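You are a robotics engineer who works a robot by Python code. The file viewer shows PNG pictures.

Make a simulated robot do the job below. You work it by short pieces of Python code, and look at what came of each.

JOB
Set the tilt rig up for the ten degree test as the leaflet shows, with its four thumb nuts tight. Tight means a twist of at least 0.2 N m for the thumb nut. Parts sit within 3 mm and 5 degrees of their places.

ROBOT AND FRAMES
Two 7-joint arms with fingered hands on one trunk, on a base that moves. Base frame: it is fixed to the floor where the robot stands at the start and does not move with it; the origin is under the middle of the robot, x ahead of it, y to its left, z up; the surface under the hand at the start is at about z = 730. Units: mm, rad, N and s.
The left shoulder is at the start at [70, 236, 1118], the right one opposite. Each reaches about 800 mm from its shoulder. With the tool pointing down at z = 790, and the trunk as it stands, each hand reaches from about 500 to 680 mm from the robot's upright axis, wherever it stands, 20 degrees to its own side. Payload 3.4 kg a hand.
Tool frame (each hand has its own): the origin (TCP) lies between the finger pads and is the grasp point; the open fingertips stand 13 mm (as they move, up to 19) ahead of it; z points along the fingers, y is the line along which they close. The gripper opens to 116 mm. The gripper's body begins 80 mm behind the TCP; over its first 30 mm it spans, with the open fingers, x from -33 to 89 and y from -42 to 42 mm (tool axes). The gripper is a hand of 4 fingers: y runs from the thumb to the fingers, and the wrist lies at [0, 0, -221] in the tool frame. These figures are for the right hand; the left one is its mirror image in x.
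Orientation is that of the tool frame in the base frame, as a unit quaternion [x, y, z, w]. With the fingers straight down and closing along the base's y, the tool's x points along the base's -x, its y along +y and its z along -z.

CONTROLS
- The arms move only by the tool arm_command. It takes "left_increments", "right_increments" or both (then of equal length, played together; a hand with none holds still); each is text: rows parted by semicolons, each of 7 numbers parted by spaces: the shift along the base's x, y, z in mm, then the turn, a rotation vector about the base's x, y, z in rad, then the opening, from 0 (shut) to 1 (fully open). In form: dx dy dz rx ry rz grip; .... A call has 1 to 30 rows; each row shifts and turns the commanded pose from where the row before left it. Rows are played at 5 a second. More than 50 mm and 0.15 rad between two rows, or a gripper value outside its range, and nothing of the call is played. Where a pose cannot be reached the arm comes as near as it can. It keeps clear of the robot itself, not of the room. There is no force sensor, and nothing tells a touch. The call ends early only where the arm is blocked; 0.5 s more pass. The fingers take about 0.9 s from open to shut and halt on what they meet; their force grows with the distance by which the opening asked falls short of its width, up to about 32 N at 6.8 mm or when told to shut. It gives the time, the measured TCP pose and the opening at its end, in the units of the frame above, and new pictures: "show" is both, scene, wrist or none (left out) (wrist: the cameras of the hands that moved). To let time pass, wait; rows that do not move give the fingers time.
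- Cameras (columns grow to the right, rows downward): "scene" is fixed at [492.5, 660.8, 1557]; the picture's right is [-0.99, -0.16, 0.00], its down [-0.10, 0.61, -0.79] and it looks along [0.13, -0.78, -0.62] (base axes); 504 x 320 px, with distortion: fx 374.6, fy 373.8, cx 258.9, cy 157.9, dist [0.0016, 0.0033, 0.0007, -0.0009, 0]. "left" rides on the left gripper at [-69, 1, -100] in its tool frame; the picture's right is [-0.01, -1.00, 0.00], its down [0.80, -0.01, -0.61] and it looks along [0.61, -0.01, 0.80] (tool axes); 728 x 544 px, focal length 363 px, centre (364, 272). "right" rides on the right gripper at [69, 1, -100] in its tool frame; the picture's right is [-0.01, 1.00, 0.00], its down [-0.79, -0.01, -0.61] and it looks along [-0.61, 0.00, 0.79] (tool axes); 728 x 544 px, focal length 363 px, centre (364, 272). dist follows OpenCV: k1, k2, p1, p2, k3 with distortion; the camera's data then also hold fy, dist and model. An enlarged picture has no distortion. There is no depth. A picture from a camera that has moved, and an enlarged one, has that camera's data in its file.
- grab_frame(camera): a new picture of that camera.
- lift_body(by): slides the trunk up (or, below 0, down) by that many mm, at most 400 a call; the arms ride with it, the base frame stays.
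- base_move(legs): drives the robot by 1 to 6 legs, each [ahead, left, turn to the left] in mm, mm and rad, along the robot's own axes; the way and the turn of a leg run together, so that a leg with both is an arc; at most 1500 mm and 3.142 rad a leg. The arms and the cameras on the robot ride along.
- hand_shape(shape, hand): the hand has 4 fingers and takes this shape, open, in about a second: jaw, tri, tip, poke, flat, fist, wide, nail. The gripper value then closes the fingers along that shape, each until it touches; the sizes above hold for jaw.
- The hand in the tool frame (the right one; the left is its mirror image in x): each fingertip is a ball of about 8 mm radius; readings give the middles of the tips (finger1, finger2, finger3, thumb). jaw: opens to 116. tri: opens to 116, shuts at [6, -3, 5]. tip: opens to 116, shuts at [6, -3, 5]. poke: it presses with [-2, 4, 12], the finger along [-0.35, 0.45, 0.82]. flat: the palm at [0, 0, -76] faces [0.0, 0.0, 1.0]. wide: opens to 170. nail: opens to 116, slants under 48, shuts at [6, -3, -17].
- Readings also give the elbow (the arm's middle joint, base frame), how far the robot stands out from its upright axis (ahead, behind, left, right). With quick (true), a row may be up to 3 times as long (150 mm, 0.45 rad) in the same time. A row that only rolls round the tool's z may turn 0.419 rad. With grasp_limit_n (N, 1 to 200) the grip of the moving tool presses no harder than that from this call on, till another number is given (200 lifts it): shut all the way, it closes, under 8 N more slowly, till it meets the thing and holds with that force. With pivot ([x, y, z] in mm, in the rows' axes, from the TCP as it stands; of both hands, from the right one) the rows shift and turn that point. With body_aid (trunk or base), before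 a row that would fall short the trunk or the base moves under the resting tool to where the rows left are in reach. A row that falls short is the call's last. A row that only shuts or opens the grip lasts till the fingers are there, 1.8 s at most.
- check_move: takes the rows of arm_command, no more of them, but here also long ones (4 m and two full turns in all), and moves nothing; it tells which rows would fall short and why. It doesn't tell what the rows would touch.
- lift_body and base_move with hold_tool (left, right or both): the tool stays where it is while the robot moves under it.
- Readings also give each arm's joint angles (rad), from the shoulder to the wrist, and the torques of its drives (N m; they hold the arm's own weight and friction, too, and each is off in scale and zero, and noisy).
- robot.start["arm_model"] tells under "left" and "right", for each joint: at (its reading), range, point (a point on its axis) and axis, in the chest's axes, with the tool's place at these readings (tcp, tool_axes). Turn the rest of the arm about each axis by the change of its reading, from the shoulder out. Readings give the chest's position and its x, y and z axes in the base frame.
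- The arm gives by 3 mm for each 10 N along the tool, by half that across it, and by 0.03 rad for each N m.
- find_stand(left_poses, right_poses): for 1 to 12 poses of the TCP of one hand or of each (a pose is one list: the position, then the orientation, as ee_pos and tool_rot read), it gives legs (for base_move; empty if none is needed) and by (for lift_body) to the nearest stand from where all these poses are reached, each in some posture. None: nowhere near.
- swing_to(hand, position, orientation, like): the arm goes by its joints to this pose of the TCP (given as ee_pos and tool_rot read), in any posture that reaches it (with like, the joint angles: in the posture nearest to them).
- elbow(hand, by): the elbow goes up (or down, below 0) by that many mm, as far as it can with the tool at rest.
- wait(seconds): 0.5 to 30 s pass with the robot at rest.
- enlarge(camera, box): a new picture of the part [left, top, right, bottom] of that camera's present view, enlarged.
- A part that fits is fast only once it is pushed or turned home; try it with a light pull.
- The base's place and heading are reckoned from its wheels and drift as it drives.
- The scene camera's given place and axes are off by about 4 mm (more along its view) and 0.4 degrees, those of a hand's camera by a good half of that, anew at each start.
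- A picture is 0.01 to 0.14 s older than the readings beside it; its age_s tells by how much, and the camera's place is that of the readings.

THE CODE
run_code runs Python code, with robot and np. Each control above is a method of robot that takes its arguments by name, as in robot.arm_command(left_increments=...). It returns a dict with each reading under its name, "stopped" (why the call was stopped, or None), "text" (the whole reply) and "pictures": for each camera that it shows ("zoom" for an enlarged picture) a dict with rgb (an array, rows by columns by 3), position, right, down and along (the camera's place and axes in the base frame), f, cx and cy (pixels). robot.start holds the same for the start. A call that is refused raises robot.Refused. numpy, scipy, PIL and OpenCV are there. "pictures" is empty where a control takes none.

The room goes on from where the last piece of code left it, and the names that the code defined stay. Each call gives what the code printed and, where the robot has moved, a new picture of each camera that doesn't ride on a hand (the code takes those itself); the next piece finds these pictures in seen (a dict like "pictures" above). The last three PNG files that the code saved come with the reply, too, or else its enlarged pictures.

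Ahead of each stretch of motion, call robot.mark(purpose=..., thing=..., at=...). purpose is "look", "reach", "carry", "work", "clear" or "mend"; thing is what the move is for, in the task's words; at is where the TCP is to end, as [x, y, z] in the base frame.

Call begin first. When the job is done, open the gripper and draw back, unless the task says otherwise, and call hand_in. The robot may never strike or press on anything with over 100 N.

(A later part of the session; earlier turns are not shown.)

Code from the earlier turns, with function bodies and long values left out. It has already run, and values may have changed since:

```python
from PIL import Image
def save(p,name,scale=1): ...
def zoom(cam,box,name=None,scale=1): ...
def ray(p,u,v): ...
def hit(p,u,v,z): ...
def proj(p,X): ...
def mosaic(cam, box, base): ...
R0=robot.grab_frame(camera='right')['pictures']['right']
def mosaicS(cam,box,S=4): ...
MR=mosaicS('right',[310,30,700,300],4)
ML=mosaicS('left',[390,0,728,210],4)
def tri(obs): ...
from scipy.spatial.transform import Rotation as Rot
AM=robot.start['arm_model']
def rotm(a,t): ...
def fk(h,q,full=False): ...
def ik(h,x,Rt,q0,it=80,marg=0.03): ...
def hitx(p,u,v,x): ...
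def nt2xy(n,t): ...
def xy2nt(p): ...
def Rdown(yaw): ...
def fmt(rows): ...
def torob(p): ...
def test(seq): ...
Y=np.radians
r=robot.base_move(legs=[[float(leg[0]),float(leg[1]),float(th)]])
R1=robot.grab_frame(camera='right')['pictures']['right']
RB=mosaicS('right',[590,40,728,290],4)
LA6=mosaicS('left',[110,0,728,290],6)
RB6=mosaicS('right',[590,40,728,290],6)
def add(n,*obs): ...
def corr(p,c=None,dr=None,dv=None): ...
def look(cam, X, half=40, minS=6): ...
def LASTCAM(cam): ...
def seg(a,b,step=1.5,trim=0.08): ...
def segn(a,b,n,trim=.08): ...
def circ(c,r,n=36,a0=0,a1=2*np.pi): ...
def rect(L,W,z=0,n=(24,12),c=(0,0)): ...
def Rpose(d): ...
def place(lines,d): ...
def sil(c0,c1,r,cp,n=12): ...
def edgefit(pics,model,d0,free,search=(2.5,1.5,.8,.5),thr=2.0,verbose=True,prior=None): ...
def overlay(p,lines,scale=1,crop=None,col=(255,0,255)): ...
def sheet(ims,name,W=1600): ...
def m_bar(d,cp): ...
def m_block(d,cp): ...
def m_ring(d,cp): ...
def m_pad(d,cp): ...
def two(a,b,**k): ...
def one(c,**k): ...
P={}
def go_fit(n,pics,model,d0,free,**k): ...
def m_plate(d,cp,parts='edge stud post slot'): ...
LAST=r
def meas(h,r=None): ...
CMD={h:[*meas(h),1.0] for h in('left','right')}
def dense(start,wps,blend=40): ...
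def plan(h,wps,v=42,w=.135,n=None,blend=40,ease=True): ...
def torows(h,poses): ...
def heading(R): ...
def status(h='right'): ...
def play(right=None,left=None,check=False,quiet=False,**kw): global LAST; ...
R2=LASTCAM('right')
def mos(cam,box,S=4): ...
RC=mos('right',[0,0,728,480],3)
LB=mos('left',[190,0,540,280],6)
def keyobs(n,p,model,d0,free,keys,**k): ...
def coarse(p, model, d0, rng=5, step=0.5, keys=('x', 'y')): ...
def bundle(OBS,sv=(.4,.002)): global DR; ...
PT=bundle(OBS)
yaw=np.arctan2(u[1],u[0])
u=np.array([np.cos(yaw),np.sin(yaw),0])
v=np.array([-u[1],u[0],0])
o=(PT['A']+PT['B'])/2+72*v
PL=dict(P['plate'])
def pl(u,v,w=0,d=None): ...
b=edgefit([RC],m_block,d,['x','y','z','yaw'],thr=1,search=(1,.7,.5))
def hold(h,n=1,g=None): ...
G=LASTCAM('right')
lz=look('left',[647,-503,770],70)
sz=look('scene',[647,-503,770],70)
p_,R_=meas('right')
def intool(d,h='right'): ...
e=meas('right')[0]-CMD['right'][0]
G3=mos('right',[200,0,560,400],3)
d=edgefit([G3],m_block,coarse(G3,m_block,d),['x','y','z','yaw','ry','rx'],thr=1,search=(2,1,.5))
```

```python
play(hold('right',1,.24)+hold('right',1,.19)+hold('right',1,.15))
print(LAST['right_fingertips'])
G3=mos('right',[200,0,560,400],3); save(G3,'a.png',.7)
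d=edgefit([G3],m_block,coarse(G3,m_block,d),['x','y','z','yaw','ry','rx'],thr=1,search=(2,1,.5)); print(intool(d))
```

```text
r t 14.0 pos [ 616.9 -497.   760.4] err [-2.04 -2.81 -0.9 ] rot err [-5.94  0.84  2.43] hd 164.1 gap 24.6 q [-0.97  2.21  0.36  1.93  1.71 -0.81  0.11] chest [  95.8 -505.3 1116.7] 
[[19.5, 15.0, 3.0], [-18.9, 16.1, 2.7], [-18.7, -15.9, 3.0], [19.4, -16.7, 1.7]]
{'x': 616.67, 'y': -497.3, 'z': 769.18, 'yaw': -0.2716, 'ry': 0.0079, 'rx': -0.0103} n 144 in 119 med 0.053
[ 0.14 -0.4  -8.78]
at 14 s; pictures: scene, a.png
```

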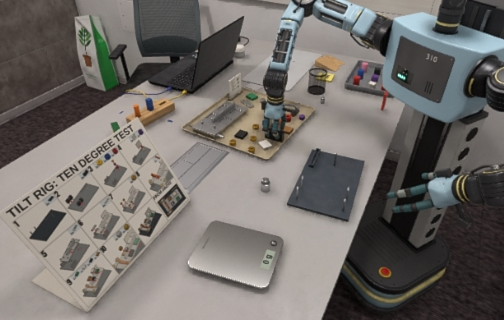

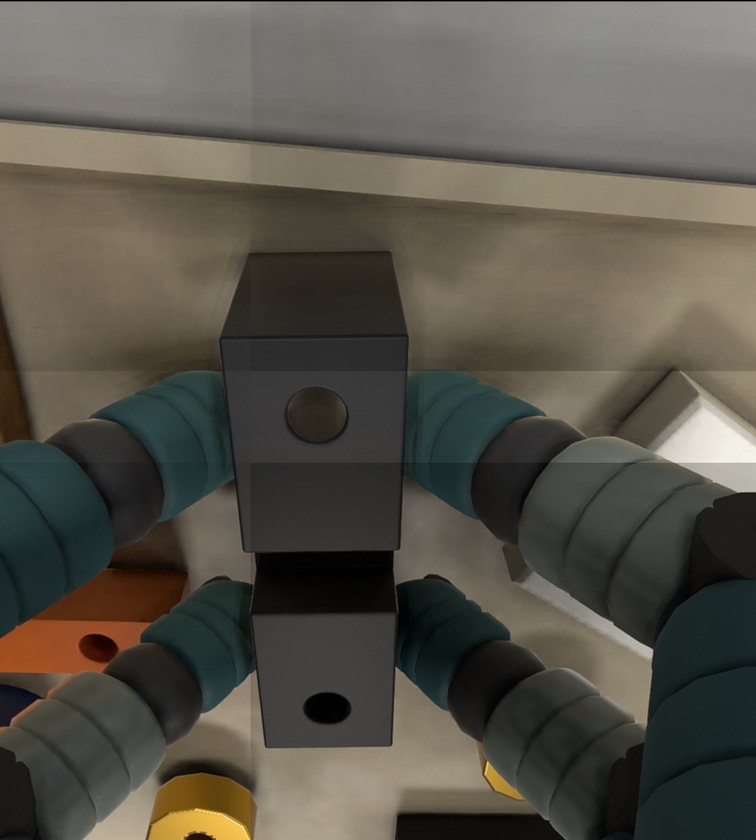

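```python
tC=pl(0,72,0)
robot.mark(purpose='carry',thing='first bearing block',at=[tC[0],tC[1],835])
play(plan('right',[(CMD['right'][0]+[0,0,55],)],v=25))
print(LAST['right_fingertips'])
def moved(d,old,h='right'):
    # carry a part's pose along with the tool from the pose old to the present one
    p_,R_=meas(h); T=R_@old[1].T; c=p_+T@(np.array([d['x'],d['y'],d['z']])-old[0]); e=Rot.from_matrix(T@Rpose(d)).as_euler('ZYX')
    return dict(d,x=c[0],y=c[1],z=c[2],yaw=e[0],ry=e[1],rx=e[2])
d['z']+=55
G3=mos('right',[200,0,560,400],3); save(G3,'a.png',.7)
d=edgefit([G3],m_block,coarse(G3,m_block,d),['x','y','z','yaw','ry','rx'],thr=1,search=(2,1,.5)); print(intool(d))
```

```text
r t 15.3 pos [ 616.7 -496.8  814.5] err [-2.24 -2.61 -1.8 ] rot err [-3.96  0.56  4.69] hd 164.3 gap 24.4 q [-0.78  2.14  0.35  2.    1.76 -0.95  0.08] chest [  95.7 -505.4 1116.7] 
[[19.5, 15.0, 3.0], [-18.9, 16.1, 2.7], [-18.7, -15.9, 3.0], [19.4, -16.7, 1.7]]
{'x': 617.81, 'y': -497.59, 'z': 823.14, 'yaw': -0.2757, 'ry': 0.0007, 'rx': -0.0133} n 144 in 128 med 0.076
[-1.28 -0.5  -8.63]
at 15 s; pictures: scene, a.png
```

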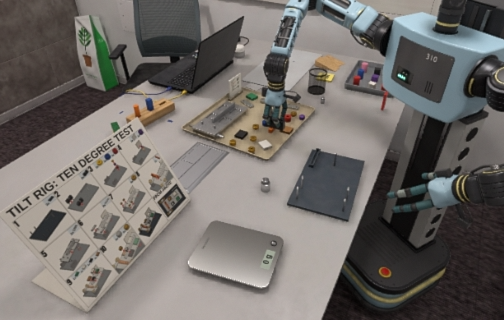

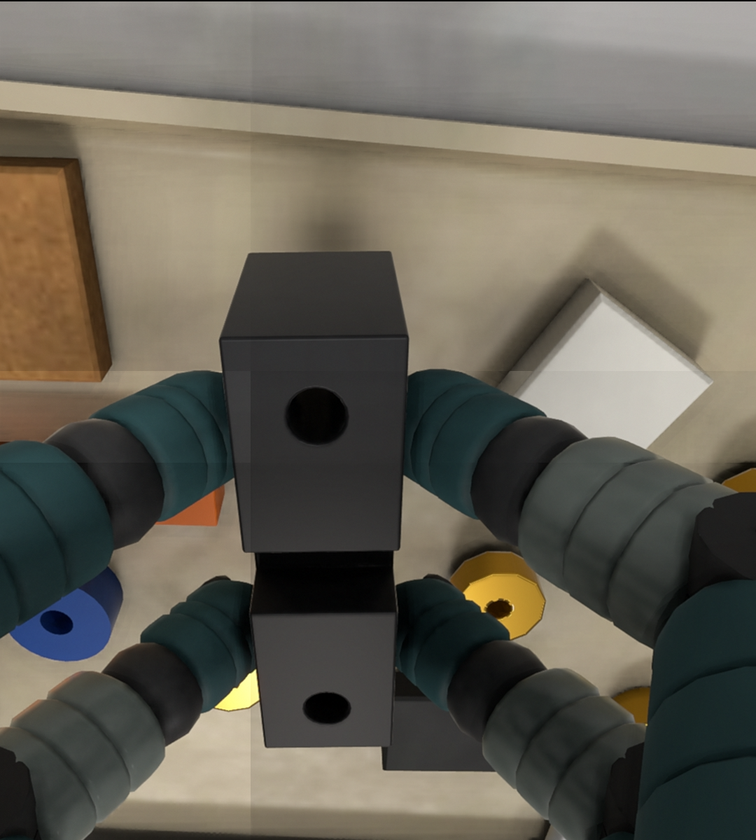

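```python
def camR(p): 
    Rm=np.stack([p['right'],p['down'],p['along']],1); u,s,vt=np.linalg.svd(Rm); return u@vt
for i in range(3):
    rr=robot.grab_frame(camera='right'); p=rr['pictures']['right']; print(rr.keys() if i==0 else '',p['position'],p['right']*100,p['down']*100,p['along']*100)
p_,R_=meas('right'); print(LAST['right_ee_pos'],LAST['right_tool_rot'],R_.T@(p['position']-p_)); print(R_.T@camR(p)*100)
print(CMD['right'][1].T@(p['position']-CMD['right'][0])); print(CMD['right'][1].T@camR(p)*100)
for pic,rd in((R0,robot.start),(R1,r)):
    p_,R_=meas('right',rd); print(R_.T@(pic['position']-p_)); print(R_.T@camR(pic)*100)
print(R2['position'],Rdown(P['b1']['yaw']+np.pi).T@(R2['position']-[648.82,-504.37,830]),Rdown(-.2768+np.pi).T@camR(R2)*100)
print(G['position'],Rdown(P['b1']['yaw']+np.pi).T@(G['position']-[646.87,-502.18,761.5]),Rdown(-.272+np.pi).T@camR(G)*100)
```

```text
dict_keys(['stopped', 'text', 'taken', 'pictures']) [ 552.1 -477.6  915.4] [28.18 95.95 -0.2 ] [ 76.36 -22.3   60.59] [ 58.09 -17.23 -79.55]
 [ 552.1 -477.6  915.4] [28.18 95.95 -0.2 ] [ 76.36 -22.3   60.59] [ 58.09 -17.23 -79.55]
 [ 552.1 -477.6  915.4] [28.18 95.95 -0.2 ] [ 76.36 -22.3   60.59] [ 58.09 -17.23 -79.55]
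[616.7, -496.8, 814.5] [0.137, 0.991, -0.002, 0.0] [  67.33    0.55 -100.94]
[[ -1.09 -79.58 -60.54]
 [ 99.99  -0.99  -0.51]
 [ -0.19 -60.55  79.59]]
[ 68.82  -2.49 -99.1 ]
[[ -0.62 -79.55 -60.59]
 [100.    -0.37  -0.54]
 [  0.2  -60.59  79.55]]
[ 68.3   -0.04 -99.23]
[[ -0.7  -79.27 -60.96]
 [100.    -0.63  -0.34]
 [ -0.11 -60.96  79.27]]
[ 68.92   0.32 -99.67]
[[ -1.18 -79.56 -60.58]
 [ 99.99  -0.95  -0.69]
 [ -0.02 -60.58  79.56]]
[ 582.9 -485.9  930.5] [  68.46    0.08 -100.5 ] [[ -0.87 -79.58 -60.54]
 [100.    -0.56  -0.71]
 [  0.23 -60.55  79.59]]
[ 579.3 -484.6  863.4] [  69.81   -1.22 -101.9 ] [[ -1.23 -79.65 -60.45]
 [ 99.99  -0.65  -1.18]
 [  0.55 -60.46  79.65]]
at 15 s; pictures: none, as the robot has not moved
```

```python
Rc=np.array([[-.009,-.7953,-.6062],[1,-.0076,-.0048],[-.0008,-.6062,.7953]]); u_,s_,vt_=np.linalg.svd(Rc); Rc=u_@vt_
def tool(p=None):
    p=p or LASTCAM('right'); R=camR(p)@Rc.T; return np.array(p['position'])-R@[69,.5,-100],R
def intool(d):
    p_,R_=tool(); return R_.T@(pos(d)-p_)
def pos(d): return np.array([d['x'],d['y'],d['z']])
def setpose(d,c,R):
    e=Rot.from_matrix(R).as_euler('ZYX'); return dict(d,x=c[0],y=c[1],z=c[2],yaw=e[0],ry=e[1],rx=e[2])
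HELD={}
def attach(d):
    p_,R_=tool(); HELD.update(d=d,t=R_.T@(pos(d)-p_),R=R_.T@Rpose(d)); print('in tool',HELD['t'])
def held():
    p_,R_=tool(); return setpose(HELD['d'],p_+R_@HELD['t'],R_@HELD['R'])
def offs():
    p_,R_=tool(); return CMD['right'][0]-p_, CMD['right'][1]@R_.T
def cmd_tool(c,R):
    e,Re=offs(); return np.array(c,float)+e, Re@R
def cmd_part(c,Rp):
    R=Rp@HELD['R'].T; return cmd_tool(np.array(c)-R@HELD['t'],R)
def boxlines(L,W,H,c,top=False,cen=(0,0,0),n=12):
    # visible side edges of a box whose top face is at z=0; c = camera in the box's frame
    c=c-np.array(cen); vis={(0,s):s*c[0]>L/2 for s in(-1,1)}; vis.update({(1,s):s*c[1]>W/2 for s in(-1,1)}); out=[]
    for sx in(-1,1):
        for sy in(-1,1):
            if vis[0,sx] or vis[1,sy]: out.append(segn([sx*L/2,sy*W/2,0],[sx*L/2,sy*W/2,-H],n))
    for s in(-1,1):
        if vis[0,s]: out.append(segn([s*L/2,-W/2,-H],[s*L/2,W/2,-H],n))
        if vis[1,s]: out.append(segn([-L/2,s*W/2,-H],[L/2,s*W/2,-H],2*n))
    return [o+cen for o in out]
def loc(d,cp): return Rpose(d).T@(cp-pos(d))
def m_block3(d,cp): return m_block(d,cp)+place(boxlines(d['L'],d['W'],d['H'],loc(d,cp)),d)
d=edgefit([G3],m_block3,dict(d,H=35),['x','y','z','yaw','ry','rx','H'],thr=1,search=(2,1,.5)); attach(d)
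Rt=rotm([0,0,1],PL['yaw']+np.pi)
c,R=cmd_part(pl(0,72,PL['sh']+d['H']+10),Rt); print(c,heading(R))
pp=plan('right',[(np.r_[CMD['right'][0][:2]+[-25,70],865],Rdown(Y(185))),(c+[0,0,22],R),(c,R)],blend=45)
if play(pp,check=True): play(pp)
R3=LASTCAM('right'); save(R3,'a.png',1.5)
lz=look('left',pl(0,72,50),70); Image.fromarray(lz['rgb'][::-1,::-1]).resize((1092,816)).save('b.png')
```

```text
{'x': 617.56, 'y': -497.53, 'z': 823.52, 'yaw': -0.2741, 'ry': 0.0068, 'rx': -0.0083, 'H': 36.11} n 180 in 159 med 0.045
in tool [ 0.55 -0.53 -8.14]
[ 495.53 -196.28  833.66] 258.2067987547848
15 rows: right hand would fall short: row 9, 10, 11, 12, 13, 14, 15 (row 9: joint 1, 2 at its end (1 is at the shoulder); short by 16.0 mm and 0.087 rad; another posture of the arm reaches the last pose; with body_aid the robot looks for a place from which the rows are in reach)
right
at 15 s; pictures: scene, a.png, b.png
```

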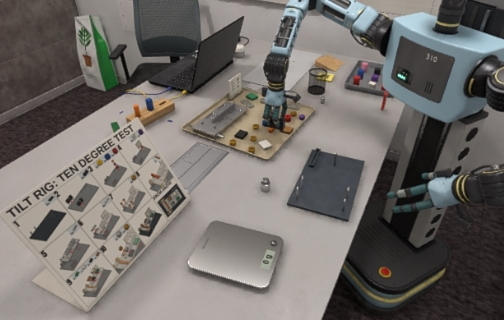

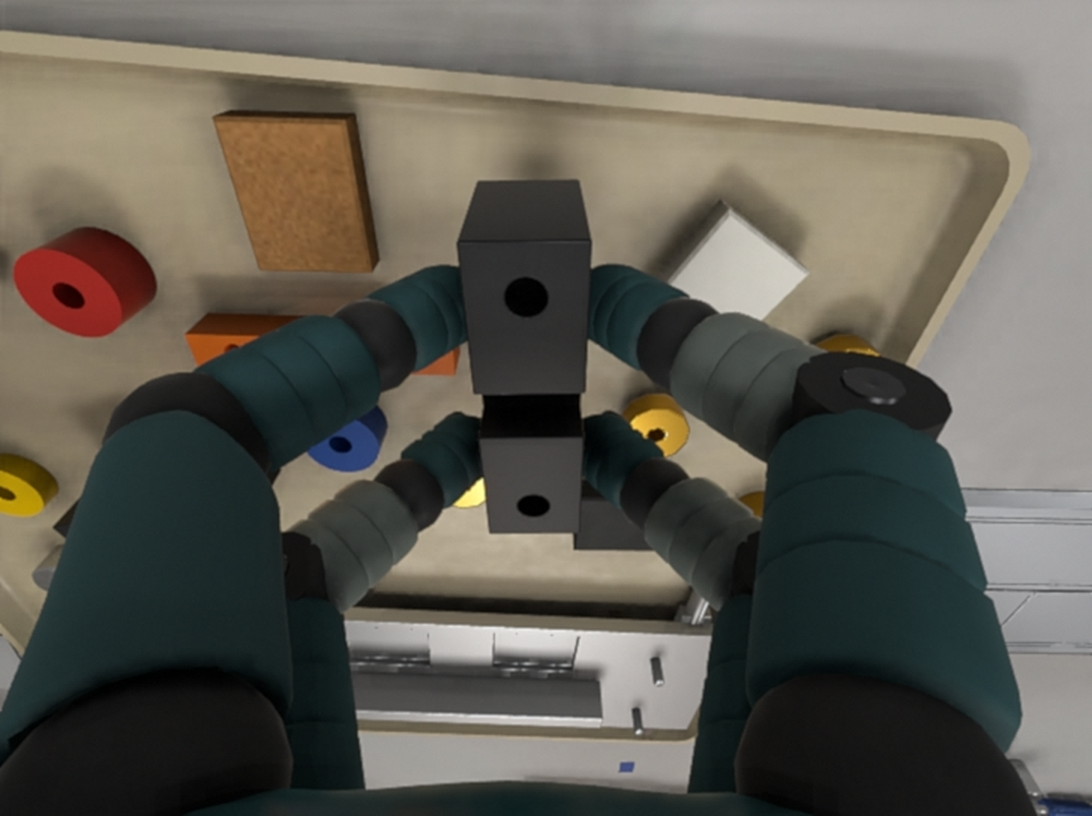

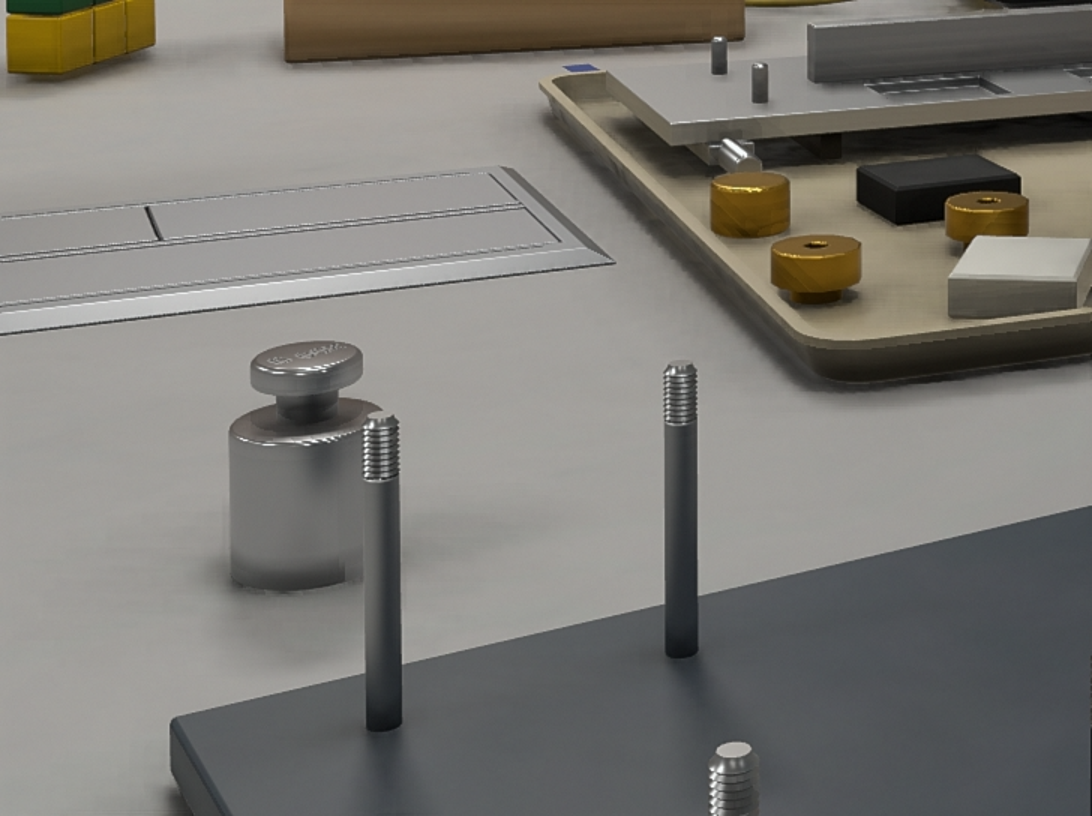

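```python
def chest():
    return np.array(LAST['chest position'],float),np.array(LAST['chest axes'],float).T
def ikw(P_,R_,q0,h='right',**k):
    c,A=chest(); return ik(h,A.T@(np.array(P_)-c),A.T@R_,q0,**k)
def fkw(q,h='right'):
    c,A=chest(); x,R,Pp,Ax=fk(h,q,True); return c+A@x,A@R,c+Pp@A.T
rng=np.random.default_rng(0)
lo,hi=AM['right']['range'].T
TG=dict(purple=([527,-668,750],180),red=([582,-639,750],180),s2=([581,-750,742],170),yel=([652,-750,745],180),b2=([669,-670,762],88),green=([762,-800,745],130),card=([838,-805,825],70),rib=([843,-610,775],70),brass=([765,-434,745],180),post=([389,-362,800],200),slot=([457,-386,830],258),A=([359,-146,790],258),C=([500,-175,790],258))
for n,(P_,hd) in TG.items():
    sols=[]
    for i in range(40):
        q0=np.r_[rng.uniform(-1,2.9),rng.uniform(0,1.5),rng.uniform(0,2.4),1.5,rng.uniform(0,2.5),-1.4,0]
        q,e=ikw(P_,Rdown(Y(hd)),q0,it=50)
        if e<2e-3 and q[1]<1.57: sols.append(np.r_[q,fkw(q)[2][3][2],np.min(np.minimum(q-lo,hi-q)[:6])])
    sols=np.array(sols)
    print(n,len(sols))
    if len(sols):
        s=sols[sols[:,5]<0]
        if len(s): print('  best',s[s[:,8].argmax()],'\n  low ',s[s[:,7].argmin()],'\n  high',s[s[:,7].argmax()])
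```

```text
purple 33
  best [  -1.      0.8     0.64    2.36    0.95   -1.53   -0.67 1001.19    0.15] 
  low  [ -0.52   0.2    0.62   2.36   0.49  -1.97  -1.17 876.25   0.03] 
  high [   2.58    0.7     2.54    2.36    1.09   -0.16    0.29 1273.08    0.03]
red 27
  best [ -0.74   0.99   0.46   2.17   1.03  -1.53  -0.61 997.5    0.34] 
  low  [ -0.34   0.38   0.5    2.17   0.53  -1.98  -1.05 874.31   0.03] 
  high [  -1.1     1.25    0.67    2.17    1.18   -1.29   -0.49 1065.82    0.05]
s2 39
  best [ -0.81   0.62   0.78   2.09   0.92  -1.65  -0.93 956.82   0.34] 
  low  [ -0.51   0.36   0.82   2.09   0.64  -1.89  -1.17 891.14   0.12] 
  high [   2.62    0.8     2.32    2.09    2.72   -0.15   -1.37 1259.85    0.14]
yel 39
  best [ -0.71   0.89   0.68   1.82   1.06  -1.56  -1.08 983.39   0.45] 
  low  [ -0.36   0.59   0.72   1.82   0.71  -1.84  -1.31 907.14   0.17] 
  high [   2.73    0.99    2.44    1.82    2.31   -0.45   -1.22 1231.63    0.13]
b2 29
  best [ -0.47   1.06   0.4    1.84   1.11  -1.57   0.77 995.73   0.43] 
  low  [ -0.1    0.53   0.53   1.84   0.55  -1.97   0.4  887.18   0.03] 
  high [  -1.03    1.38    0.69    1.84    1.38   -1.26    0.87 1081.83    0.12]
green 24
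  best [  -0.31    1.48   -0.1     1.16    1.66   -1.17   -0.45 1083.53    0.84] 
  low  [  0.43   0.52   0.94   1.16  -0.07  -1.82  -1.06 918.92   0.19] 
  high [  -0.31    1.48   -0.1     1.16    1.66   -1.17   -0.45 1083.53    0.84]
card 24
  best [   1.38    0.66    1.64    0.58   -1.45   -1.47   -0.21 1079.03    0.53] 
  low  [   0.86    0.89    0.45    0.58    0.13   -1.72    0.09 1030.16    0.29] 
  high [   1.38    0.66    1.64    0.58   -1.45   -1.47   -0.21 1079.03    0.53]
rib 23
  best [   1.23    0.24    1.42    0.71   -1.18   -1.48    0.09 1036.19    0.53] 
  low  [  0.88   0.5    0.4    0.71  -0.02  -1.69   0.4  988.24   0.31] 
  high [   1.23    0.24    1.42    0.71   -1.18   -1.48    0.09 1036.19    0.53]
brass 27
  best [   0.95    0.69   -0.89    0.99    1.05   -1.51   -0.73 1000.4     0.5 ] 
  low  [  0.76   0.13   0.28   0.99  -0.1   -1.75  -1.2  939.96   0.26] 
  high [   0.95    0.69   -0.89    0.99    1.05   -1.51   -0.73 1000.4     0.5 ]
post 19
  best [  0.86   0.61  -1.25   2.21   1.03  -1.8    0.21 967.95   0.21] 
  low  [  0.6    0.51  -1.02   2.21   0.86  -1.97   0.08 919.74   0.03] 
  high [  0.86   0.61  -1.25   2.21   1.03  -1.8    0.21 967.95   0.21]
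slot 17
  best [   0.94    0.82   -1.16    2.21    1.19   -1.76   -0.97 1005.36    0.25] 
  low  [  0.63   0.67  -0.84   2.21   1.01  -1.98  -1.09 945.69   0.03] 
  high [   0.94    0.82   -1.16    2.21    1.19   -1.76   -0.97 1005.36    0.25]
code8:27: RuntimeWarning: divide by zero encountered in scalar divide
  dq*=min(1,0.3/np.abs(dq).max()); q=np.clip(q+dq,lo,hi)
A 19
  best [   1.19   -0.13   -1.44    1.17    1.16   -1.58   -0.97 1021.11    0.27] 
  low  [  0.82  -0.27  -0.95   1.17   0.53  -1.84  -1.21 953.3    0.13] 
  high [   1.19   -0.13   -1.44    1.17    1.16   -1.58   -0.97 1021.11    0.27]
C 20
  best [   1.17    0.09   -1.29    1.1     1.11   -1.59   -1.3  1017.36    0.41] 
  low  [  0.89  -0.07  -0.79   1.1    0.57  -1.81  -1.49 963.26   0.2 ] 
  high [   1.17    0.09   -1.29    1.1     1.11   -1.59   -1.3  1017.36    0.41]
at 15 s; pictures: none, as the robot has not moved
```

```python
qn=np.array(LAST['right_joint angles'])
pm,Rm_=tool()
Pa=pm+[-10,20,65]; qa,e=ikw(Pa,Rdown(Y(170)),qn); print(qa,e)
Pb=c+[0,0,50]
for q0 in ([1.3,.3,-1.4,1.2,1.2,-1.6,-1.3],[1.1,.2,-1.0,1.2,.8,-1.7,-1.3],[1.7,.3,-1.9,1.2,1.7,-1.4,-1.3]):
    qb,e=ikw(Pb,R,q0); print(qb,e,fkw(qb)[2][3])
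    for s in np.linspace(0,1,9):
        x,Rr,Pp=fkw(qa+(qb-qa)*s); print('   ',x,'tilt %.0f'%np.degrees(np.arccos(-Rr[2,2])),'elbow',Pp[3])
```

```text
[-0.64  2.15  0.41  2.03  1.88 -1.11 -0.02] 3.47212901944553e-07
[ 1.35  0.22 -1.31  1.34  1.32 -1.71 -1.18] 1.5961866784104711e-06 [ 524.87 -499.47 1066.08]
code28:8: RuntimeWarning: invalid value encountered in arccos
  x,Rr,Pp=fkw(qa+(qb-qa)*s); print('   ',x,'tilt %.0f'%np.degrees(np.arccos(-Rr[2,2])),'elbow',Pp[3])
    [ 608.24 -477.19  880.39] tilt nan elbow [ 527.32 -741.77 1229.9 ]
    [ 663.44 -534.29  889.3 ] tilt 5 elbow [ 507.1  -801.84 1196.02]
    [ 680.8  -564.8   867.81] tilt 10 elbow [ 493.74 -833.82 1139.71]
    [ 673.47 -549.51  830.51] tilt 17 elbow [ 492.66 -831.63 1075.48]
    [ 650.15 -490.01  800.08] tilt 24 elbow [ 503.82 -795.65 1019.95]
    [ 614.76 -405.04  792.21] tilt 27 elbow [ 521.78 -732.54  987.27]
    [ 571.36 -318.59  808.54] tilt 25 elbow [ 537.48 -653.59  985.43]
    [ 528.18 -247.54  841.2 ] tilt 16 elbow [ 541.06 -571.91 1014.31]
    [ 495.53 -196.27  883.68] tilt 1 elbow [ 524.87 -499.47 1066.08]
[ 1.11  0.11 -0.96  1.34  0.96 -1.93 -1.28] 2.296891503604572e-06 [ 496.71 -488.35 1010.65]
    [ 608.24 -477.19  880.39] tilt nan elbow [ 527.32 -741.77 1229.9 ]
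    [ 667.65 -535.93  890.07] tilt 4 elbow [ 508.54 -801.87 1191.98]
    [ 689.81 -574.5   868.73] tilt 7 elbow [ 494.17 -834.07 1132.7 ]
    [ 686.42 -571.31  828.22] tilt 11 elbow [ 489.26 -832.55 1065.04]
    [ 666.79 -522.51  790.35] tilt 16 elbow [ 494.36 -797.25 1004.06]
    [ 635.51 -441.01  774.09] tilt 20 elbow [ 505.43 -733.94  963.15]
    [ 594.65 -348.06  787.25] tilt 20 elbow [ 515.04 -652.92  950.8 ]
    [ 546.83 -262.85  826.55] tilt 13 elbow [ 514.55 -566.9   968.53]
    [ 495.54 -196.27  883.68] tilt 1 elbow [ 496.71 -488.35 1010.65]
[ 1.72  0.22 -1.82  1.34  1.77 -1.39 -1.17] 1.1873797371113492e-06 [ 527.19 -498.17 1151.57]
    [ 608.24 -477.19  880.39] tilt nan elbow [ 527.32 -741.77 1229.9 ]
    [ 658.15 -531.72  886.82] tilt 7 elbow [ 504.42 -804.76 1197.21]
    [ 667.85 -547.64  862.85] tilt 16 elbow [ 491.93 -835.74 1139.16]
    [ 652.01 -509.57  829.66] tilt 27 elbow [ 496.07 -827.96 1075.25]
    [ 617.64 -430.33  811.78] tilt 36 elbow [ 514.95 -783.78 1026.71]
    [ 568.97 -340.36  817.17] tilt 39 elbow [ 539.45 -713.74 1009.51]
    [ 517.9  -267.44  835.59] tilt 34 elbow [ 556.77 -633.13 1029.53]
    [ 486.59 -221.76  855.54] tilt 21 elbow [ 555.02 -557.41 1081.49]
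    [ 495.53 -196.27  883.68] tilt 1 elbow [ 527.19 -498.17 1151.57]
at 15 s; pictures: none, as the robot has not moved
```

```python
for via in ([560,-520,880],[530,-540,890],[560,-470,900],[500,-480,880]):
    pp=plan('right',[(via,Rdown(Y(185))),(c+[0,0,40],R),(c,R)],blend=30)
    print(via); play(pp,check=True)
```

```text
[560, -520, 880]
15 rows: right hand would fall short: row 10, 11, 12, 13, 14, 15 (row 10: joint 1, 2 at its end (1 is at the shoulder); short by 8.0 mm and 0.035 rad; another posture of the arm reaches the last pose; with body_aid the robot looks for a place from which the rows are in reach)
right 
[530, -540, 890]
15 rows: right hand would fall short: row 11, 12, 13, 14, 15 (row 11: joint 1, 2 at its end (1 is at the shoulder); short by 37.0 mm and 0.14 rad; another posture of the arm reaches the last pose; with body_aid the robot looks for a place from which the rows are in reach)
right 
[560, -470, 900]
15 rows: right hand would fall short: row 10, 11, 12, 13, 14, 15 (row 10: joint 1, 2 at its end (1 is at the shoulder); short by 22.0 mm and 0.087 rad; another posture of the arm reaches the last pose; with body_aid the robot looks for a place from which the rows are in reach)
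right 
[500, -480, 880]
15 rows: right hand would fall short: row 10, 11, 12, 13, 14, 15 (row 10: joint 1, 2 at its end (1 is at the shoulder); short by 21.0 mm and 0.087 rad; another posture of the arm reaches the last pose; with body_aid the robot looks for a place from which the rows are in reach)
right
at 15 s; pictures: scene
```

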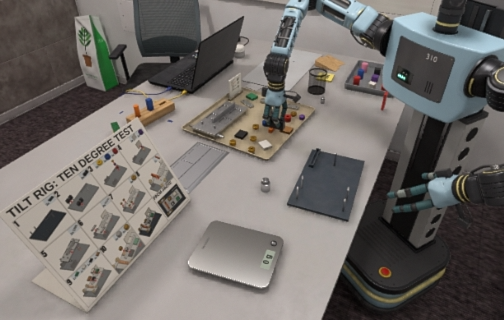

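```python
def resync(h='right'):
    if h=='right': p_,R_=tool()
    else: p_,R_=meas(h)
    CMD[h][0],CMD[h][1]=p_,R_
play(plan('right',[(CMD['right'][0]+[-12,25,90],Rdown(Y(172)))]))
Rb=Rt@HELD['R'].T; Pb=pl(0,72,PL['sh']+d['H']+10)-Rb@HELD['t']+[0,0,60]
LAST=robot.swing_to(hand='right',position=list(map(float,Pb)),orientation=list(map(float,Rot.from_matrix(Rb).as_quat())),like=[1.35,0.22,-1.31,1.34,1.32,-1.71,-1.18])
CMD['right'][0],CMD['right'][1]=Pb,Rb; status(); print(tool()[0]-Pb)
R3=mos('right',[0,0,728,480],3); save(R3,'a.png',.6)
```

```text
r t 16.6 pos [ 606.3 -471.1  906.6] err [-0.64 -1.91  0.3 ] rot err [-0.   -0.   -0.42] hd 172.0 gap 24.6 q [-0.59  2.15  0.45  2.04  1.92 -1.18 -0.05] chest [  95.8 -505.4 1116.7] 
Traceback (most recent call last):
  File "code30", line 7, in <module>
    LAST=robot.swing_to(hand='right',position=list(map(float,Pb)),orientation=list(map(float,Rot.from_matrix(Rb).as_quat())),like=[1.35,0.22,-1.31,1.34,1.32,-1.71,-1.18])
Refused: it found no way there; nothing moved
at 17 s; pictures: scene
```

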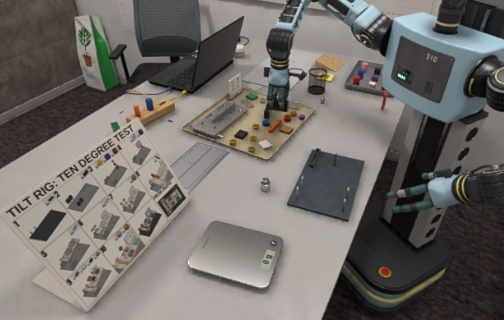

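```python
qa=np.array(LAST['right_joint angles']); xa=fkw(qa)[0]
def swingcost(qa,qb):
    F=[fkw(qa+(qb-qa)*s) for s in np.linspace(0,1,21)]; X=np.array([f[0] for f in F]); u=X[-1]-X[0]; s=np.clip((X-X[0])@u/(u@u),0,1)
    return min(X[0,2],X[-1,2])-X[:,2].min(),np.linalg.norm(X-X[0]-s[:,None]*u,axis=1).max(),max(np.degrees(np.arccos(np.clip(-f[1][2,2],-1,1))) for f in F),X[:,2].min()
for Pt,Rr in ((Pb,Rb),(Pb-[0,0,35],Rb),([540,-290,880],Rdown(Y(230))),([570,-370,880],Rdown(Y(210))),([590,-430,890],Rdown(Y(190)))):
    for k in (-.3,0,.3,.6,.9):
        qb,e=ikw(Pt,Rr,np.array([1.35+k,.4,-1.31-1.2*k,1.6,1.32+k,-1.7+.7*k,-.8]))
        print(np.array(Pt),qb,'%.3f'%e,np.array(swingcost(qa,qb)),round(fkw(qb)[2][3][2]))
```

```text
[ 494.81 -199.29  892.74] [ 1.19  0.16 -1.05  1.36  1.09 -1.89 -1.23] 0.000 [ 92.46 130.58  23.12 800.24] 1029
[ 494.81 -199.29  892.74] [ 1.39  0.24 -1.34  1.36  1.36 -1.71 -1.17] 0.000 [ 77.52 115.51  28.72 815.19] 1076
[ 494.81 -199.29  892.74] [ 1.63  0.25 -1.66  1.36  1.64 -1.5  -1.15] 0.000 [ 63.18 100.55  35.68 829.53] 1130
[ 494.81 -199.29  892.74] [ 1.85  0.2  -1.96  1.36  1.92 -1.31 -1.2 ] 0.000 [ 50.85  85.83  43.82 841.86] 1181
[ 494.81 -199.29  892.74] [ 2.02  0.11 -2.21  1.36  2.18 -1.15 -1.28] 0.000 [ 40.95  74.19  51.7  851.75] 1220
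[ 494.81 -199.29  857.74] [ 1.14  0.17 -1.09  1.35  1.05 -1.82 -1.25] 0.000 [ 80.07 137.45  22.13 777.63] 1015
[ 494.81 -199.29  857.74] [ 1.34  0.24 -1.37  1.35  1.32 -1.65 -1.18] 0.000 [ 65.12 120.81  27.82 792.58] 1061
[ 494.81 -199.29  857.74] [ 1.57  0.25 -1.69  1.35  1.6  -1.44 -1.15] 0.000 [ 50.4  104.65  34.91 807.31] 1114
[ 494.81 -199.29  857.74] [ 1.79  0.19 -1.99  1.35  1.88 -1.25 -1.19] 0.000 [ 36.41  89.77  43.3  821.29] 1165
[ 494.81 -199.29  857.74] [ 1.95  0.09 -2.24  1.35  2.15 -1.09 -1.27] 0.000 [ 24.32  76.69  51.44 833.4 ] 1203
[ 540 -290  880] [ 1.02  0.45 -0.92  1.67  1.08 -1.96 -0.8 ] 0.000 [ 58.51 119.64  14.32 821.46] 999
[ 540 -290  880] [ 1.3   0.58 -1.28  1.67  1.36 -1.73 -0.71] 0.000 [ 45.95 105.8   19.83 834.02] 1061
[ 540 -290  880] [ 1.63  0.6  -1.7   1.67  1.61 -1.48 -0.69] 0.000 [ 35.38  92.77  27.4  844.59] 1129
[ 540 -290  880] [ 1.94  0.51 -2.09  1.67  1.88 -1.23 -0.74] 0.000 [ 25.26  78.03  37.21 854.71] 1196
[ 540 -290  880] [ 2.17  0.35 -2.4   1.67  2.17 -1.01 -0.85] 0.000 [ 18.65  97.13  47.79 861.31] 1249
[ 570 -370  880] [ 0.88  0.71 -0.77  1.88  1.14 -1.98 -0.53] 0.000 [ 33.83 111.6    8.49 846.14] 993
[ 570 -370  880] [ 1.23  0.87 -1.22  1.88  1.39 -1.72 -0.45] 0.000 [ 26.49 102.82  13.08 853.48] 1062
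[ 570 -370  880] [ 1.66  0.9  -1.72  1.88  1.6  -1.47 -0.43] 0.000 [ 22.89  94.87  20.3  857.09] 1130
[ 570 -370  880] [ 2.05  0.79 -2.2   1.88  1.82 -1.22 -0.47] 0.000 [ 18.84  81.3   30.58 861.13] 1200
[ 570 -370  880] [ 2.3   0.59 -2.53  1.88  2.08 -0.99 -0.57] 0.000 [ 19.46 106.49  41.54 860.51] 1257
[ 590 -430  890] [ 0.81  0.93 -0.69  1.99  1.26 -1.93 -0.25] 0.000 [ 19.   105.76   5.27 870.97] 1012
[ 590 -430  890] [ 1.19  1.09 -1.15  1.99  1.44 -1.71 -0.2 ] 0.000 [ 16.74 103.89   8.71 873.23] 1073
[ 590 -430  890] [ 1.69  1.12 -1.73  1.99  1.6  -1.5  -0.19] 0.000 [ 18.76 102.02  15.01 871.23] 1131
[ 590 -430  890] [ 2.17  1.   -2.3   1.99  1.79 -1.27 -0.22] 0.000 [ 21.68  90.76  24.96 868.3 ] 1196
[ 590 -430  890] [ 2.36  0.88 -2.53  1.99  1.91 -1.13 -0.26] 0.000 [ 21.34  79.98  31.49 868.63] 1233
at 17 s; pictures: none, as the robot has not moved
```

```python
Pm=np.array([565,-360,880.]); Rm_=Rdown(Y(212))
qb,e=ikw(Pm,Rm_,[1.3,0.85,-1.3,1.85,1.4,-1.68,-0.48]); print(qb,swingcost(qa,qb))
LAST=robot.swing_to(hand='right',position=list(map(float,Pm)),orientation=list(map(float,Rot.from_matrix(Rm_).as_quat())),like=list(map(float,qb)))
CMD['right'][0],CMD['right'][1]=Pm,Rm_; status(); print(tool()[0]-Pm)
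R3=mos('right',[0,0,728,480],3); save(R3,'a.png',.6)
c,R=cmd_part(pl(0,72,PL['sh']+d['H']+10),Rt)
pp=plan('right',[(c+[0,0,22],R),(c,R)],blend=45)
if play(pp,check=True): play(pp)
R4=mos('right',[0,0,728,480],3); save(R4,'b.png',.6)
lz=look('left',pl(0,72,50),70); Image.fromarray(lz['rgb'][::-1,::-1]).resize((1092,816)).save('c.png')
```

```text
[ 1.3   0.85 -1.3   1.86  1.42 -1.69 -0.46] (np.float64(27.956449243106135), np.float64(101.1050299529083), np.float64(14.762271057991764), np.float64(852.0139403832128))
r t 20.1 pos [ 565.3 -359.   880.1] err [0.3 1.  0.1] rot err [-3.03  3.3  -1.08] hd 211.9 gap 24.6 q [ 1.28  0.84 -1.26  1.87  1.41 -1.71 -0.46] chest [  94.2 -505.1 1115.8] 
[-0.84 -0.5  -0.05]
8 rows: every row is in reach
right 
r t 22.3 pos [ 494.8 -200.8  833.7] err [-0.85 -2.02  0.91] rot err [-1.55 -0.63 -5.42] hd 258.2 gap 24.6 q [ 1.31  0.24 -1.41  1.35  1.3  -1.59 -1.17] chest [  95.1 -503.9 1119.5]
at 22 s; pictures: scene, a.png, b.png, c.png
```

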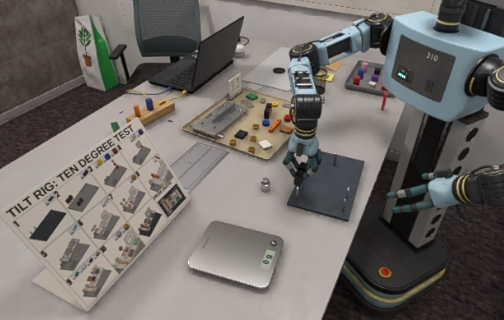

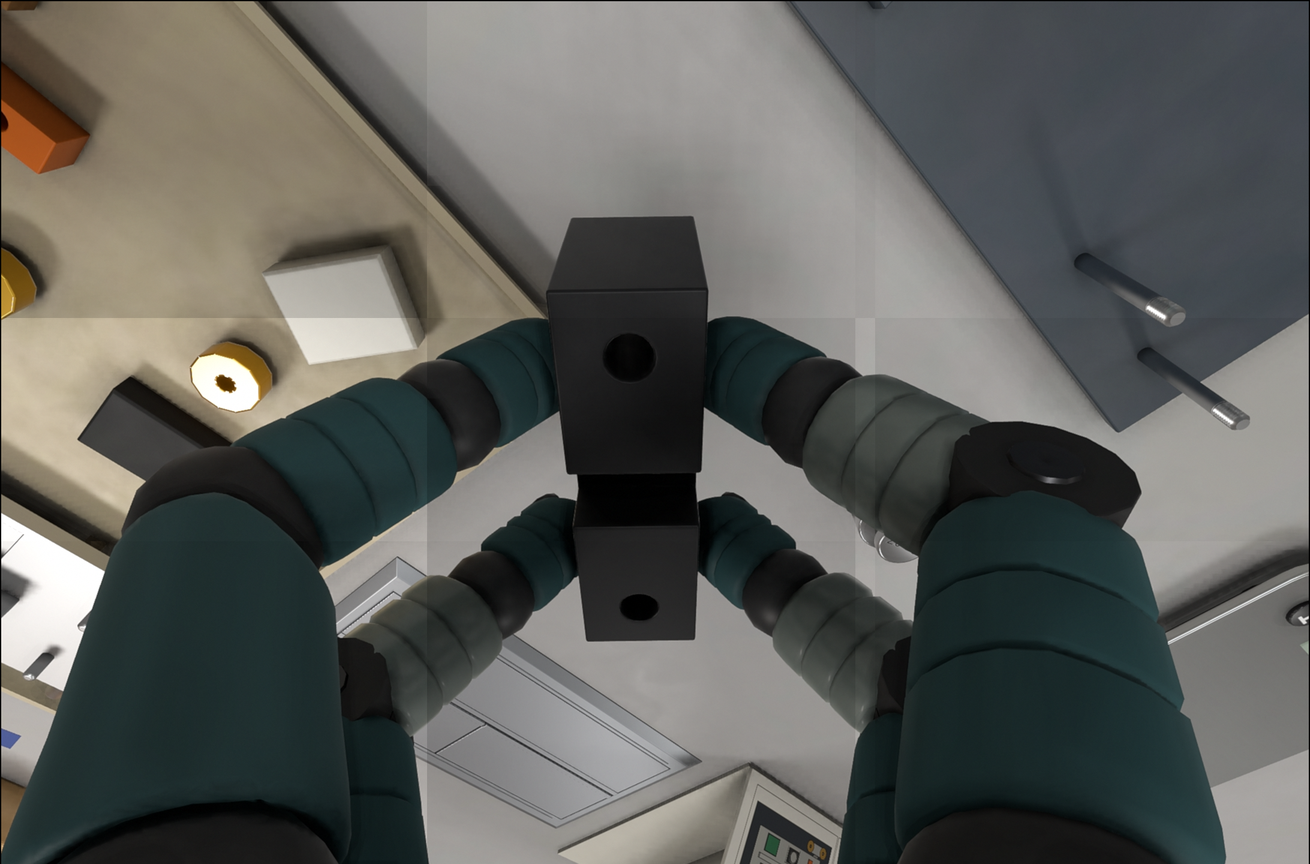

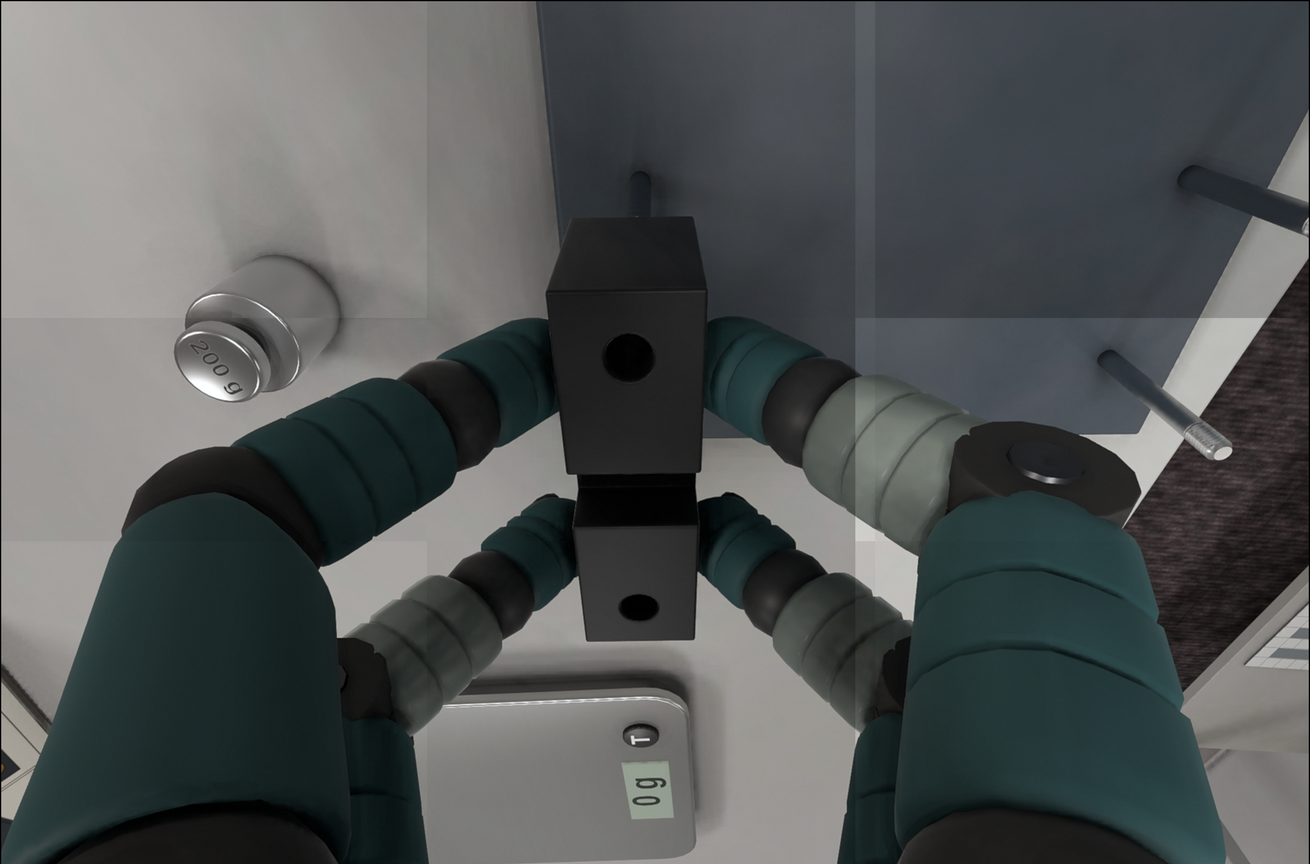

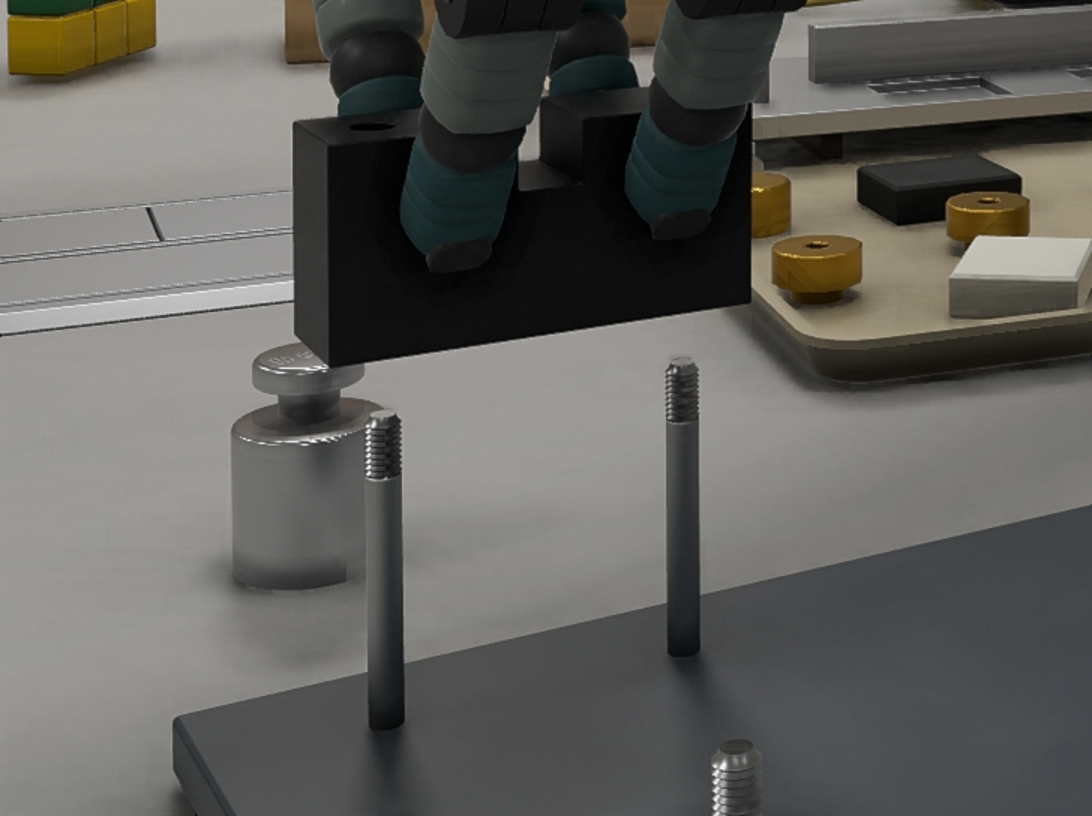

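```python
PL.update(rx=0,ry=0)
def m_plate2(d,cp):
    L=m_plate(d,cp,PARTS[0]); return L
PARTS=['edge stud post slot']
def register(p,model=None,ref=None,search=(2.5,1.5,.8,.5),show=True,pr=.003):
    ref=ref or PL; model=model or m_plate2
    d=edgefit([p],model,ref,['x','y','z','yaw','rx','ry'],search=search,thr=1,prior=dict(x=2,y=2,z=1.5,yaw=.004,rx=pr,ry=pr),verbose=False)
    T=Rpose(ref)@Rpose(d).T; q=corr(p); newpos=pos(ref)+T@(q['position']-pos(d))
    dv0=p.get('dv',np.zeros(6)); p['dv']=np.r_[dv0[:3]+newpos-q['position'],Rot.from_matrix(T@Rot.from_rotvec(dv0[3:]).as_matrix()).as_rotvec()]
    if show: print('reg',p['cam'],p['dv']*[1,1,1,1e3,1e3,1e3])
    return p
def inplate(d,ref=None):
    ref=ref or PL; Rp=Rpose(ref); e=Rot.from_matrix(Rp.T@Rpose(d)).as_euler('ZYX'); e[0]=(e[0]+np.pi/2)%np.pi-np.pi/2
    return Rp.T@(pos(d)-pos(ref)),e*1e3
def flip(im): return np.ascontiguousarray(im[::-1,::-1])
def leftpic():
    return mos('left',[200,10,530,225],6)
LC=register(leftpic()); register(R4); register(R3)
h0=held(); print('predicted',*inplate(h0))
d1=edgefit([R4],m_block3,h0,['x','y','z','yaw','ry','rx'],thr=1,search=(1.5,1,.5)); print('right',*inplate(d1))
d2=edgefit([LC],m_block3,d1,['x','y','z','yaw','ry','rx'],thr=1,search=(2,1,.5),prior=dict(x=1,y=1,z=1)); print('left',*inplate(d2))
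d3=edgefit([LC,R4],m_block3,d1,['x','y','z','yaw','ry','rx','H'],thr=1,search=(2,1,.5)); print('both',*inplate(d3))
sheet([overlay(R4,m_plate2(PL,corr(R4)['position'])+m_block3(d3,corr(R4)['position']),.7)],'a.png')
sheet([flip(overlay(LC,m_plate2(PL,corr(LC)['position'])+m_block3(d3,corr(LC)['position']),.9))],'b.png')
```

```text
reg left [ 0.14 -0.41 -0.25 -0.18  0.89  0.49]
reg right [-0.28  2.32 -0.87  3.85  2.35 -0.95]
reg right [ 0.5   2.3  -1.72  0.74 -1.71 -0.96]
predicted [  1.75  72.97 100.3 ] [-1.66 -3.61 -5.95]
Traceback (most recent call last):
  File "code33", line 20, in <module>
    d1=edgefit([R4],m_block3,h0,['x','y','z','yaw','ry','rx'],thr=1,search=(1.5,1,.5)); print('right',*inplate(d1))
  File "code15", line 52, in edgefit
    so=least_squares(f,[d[k] for k in free],loss='cauchy',f_scale=max(.1,sr/5),x_scale='jac'); d.update(zip(free,map(float,so.x)))
  File "code15", line 49, in f
    r.append((((proj(q,np.vstack(model(e,q['position'])))-tp)*nr).sum(1)/ppm)[ok])
                ~~~~~~~~~~~~~~~~~~~~~~~~~~~~~~~~~~~~~~~~~^~~
ValueError: operands could not be broadcast together with shapes (144,2) (180,2)
at 22 s; pictures: 339_zoom.png, 340_zoom.png, 341_zoom.png
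```

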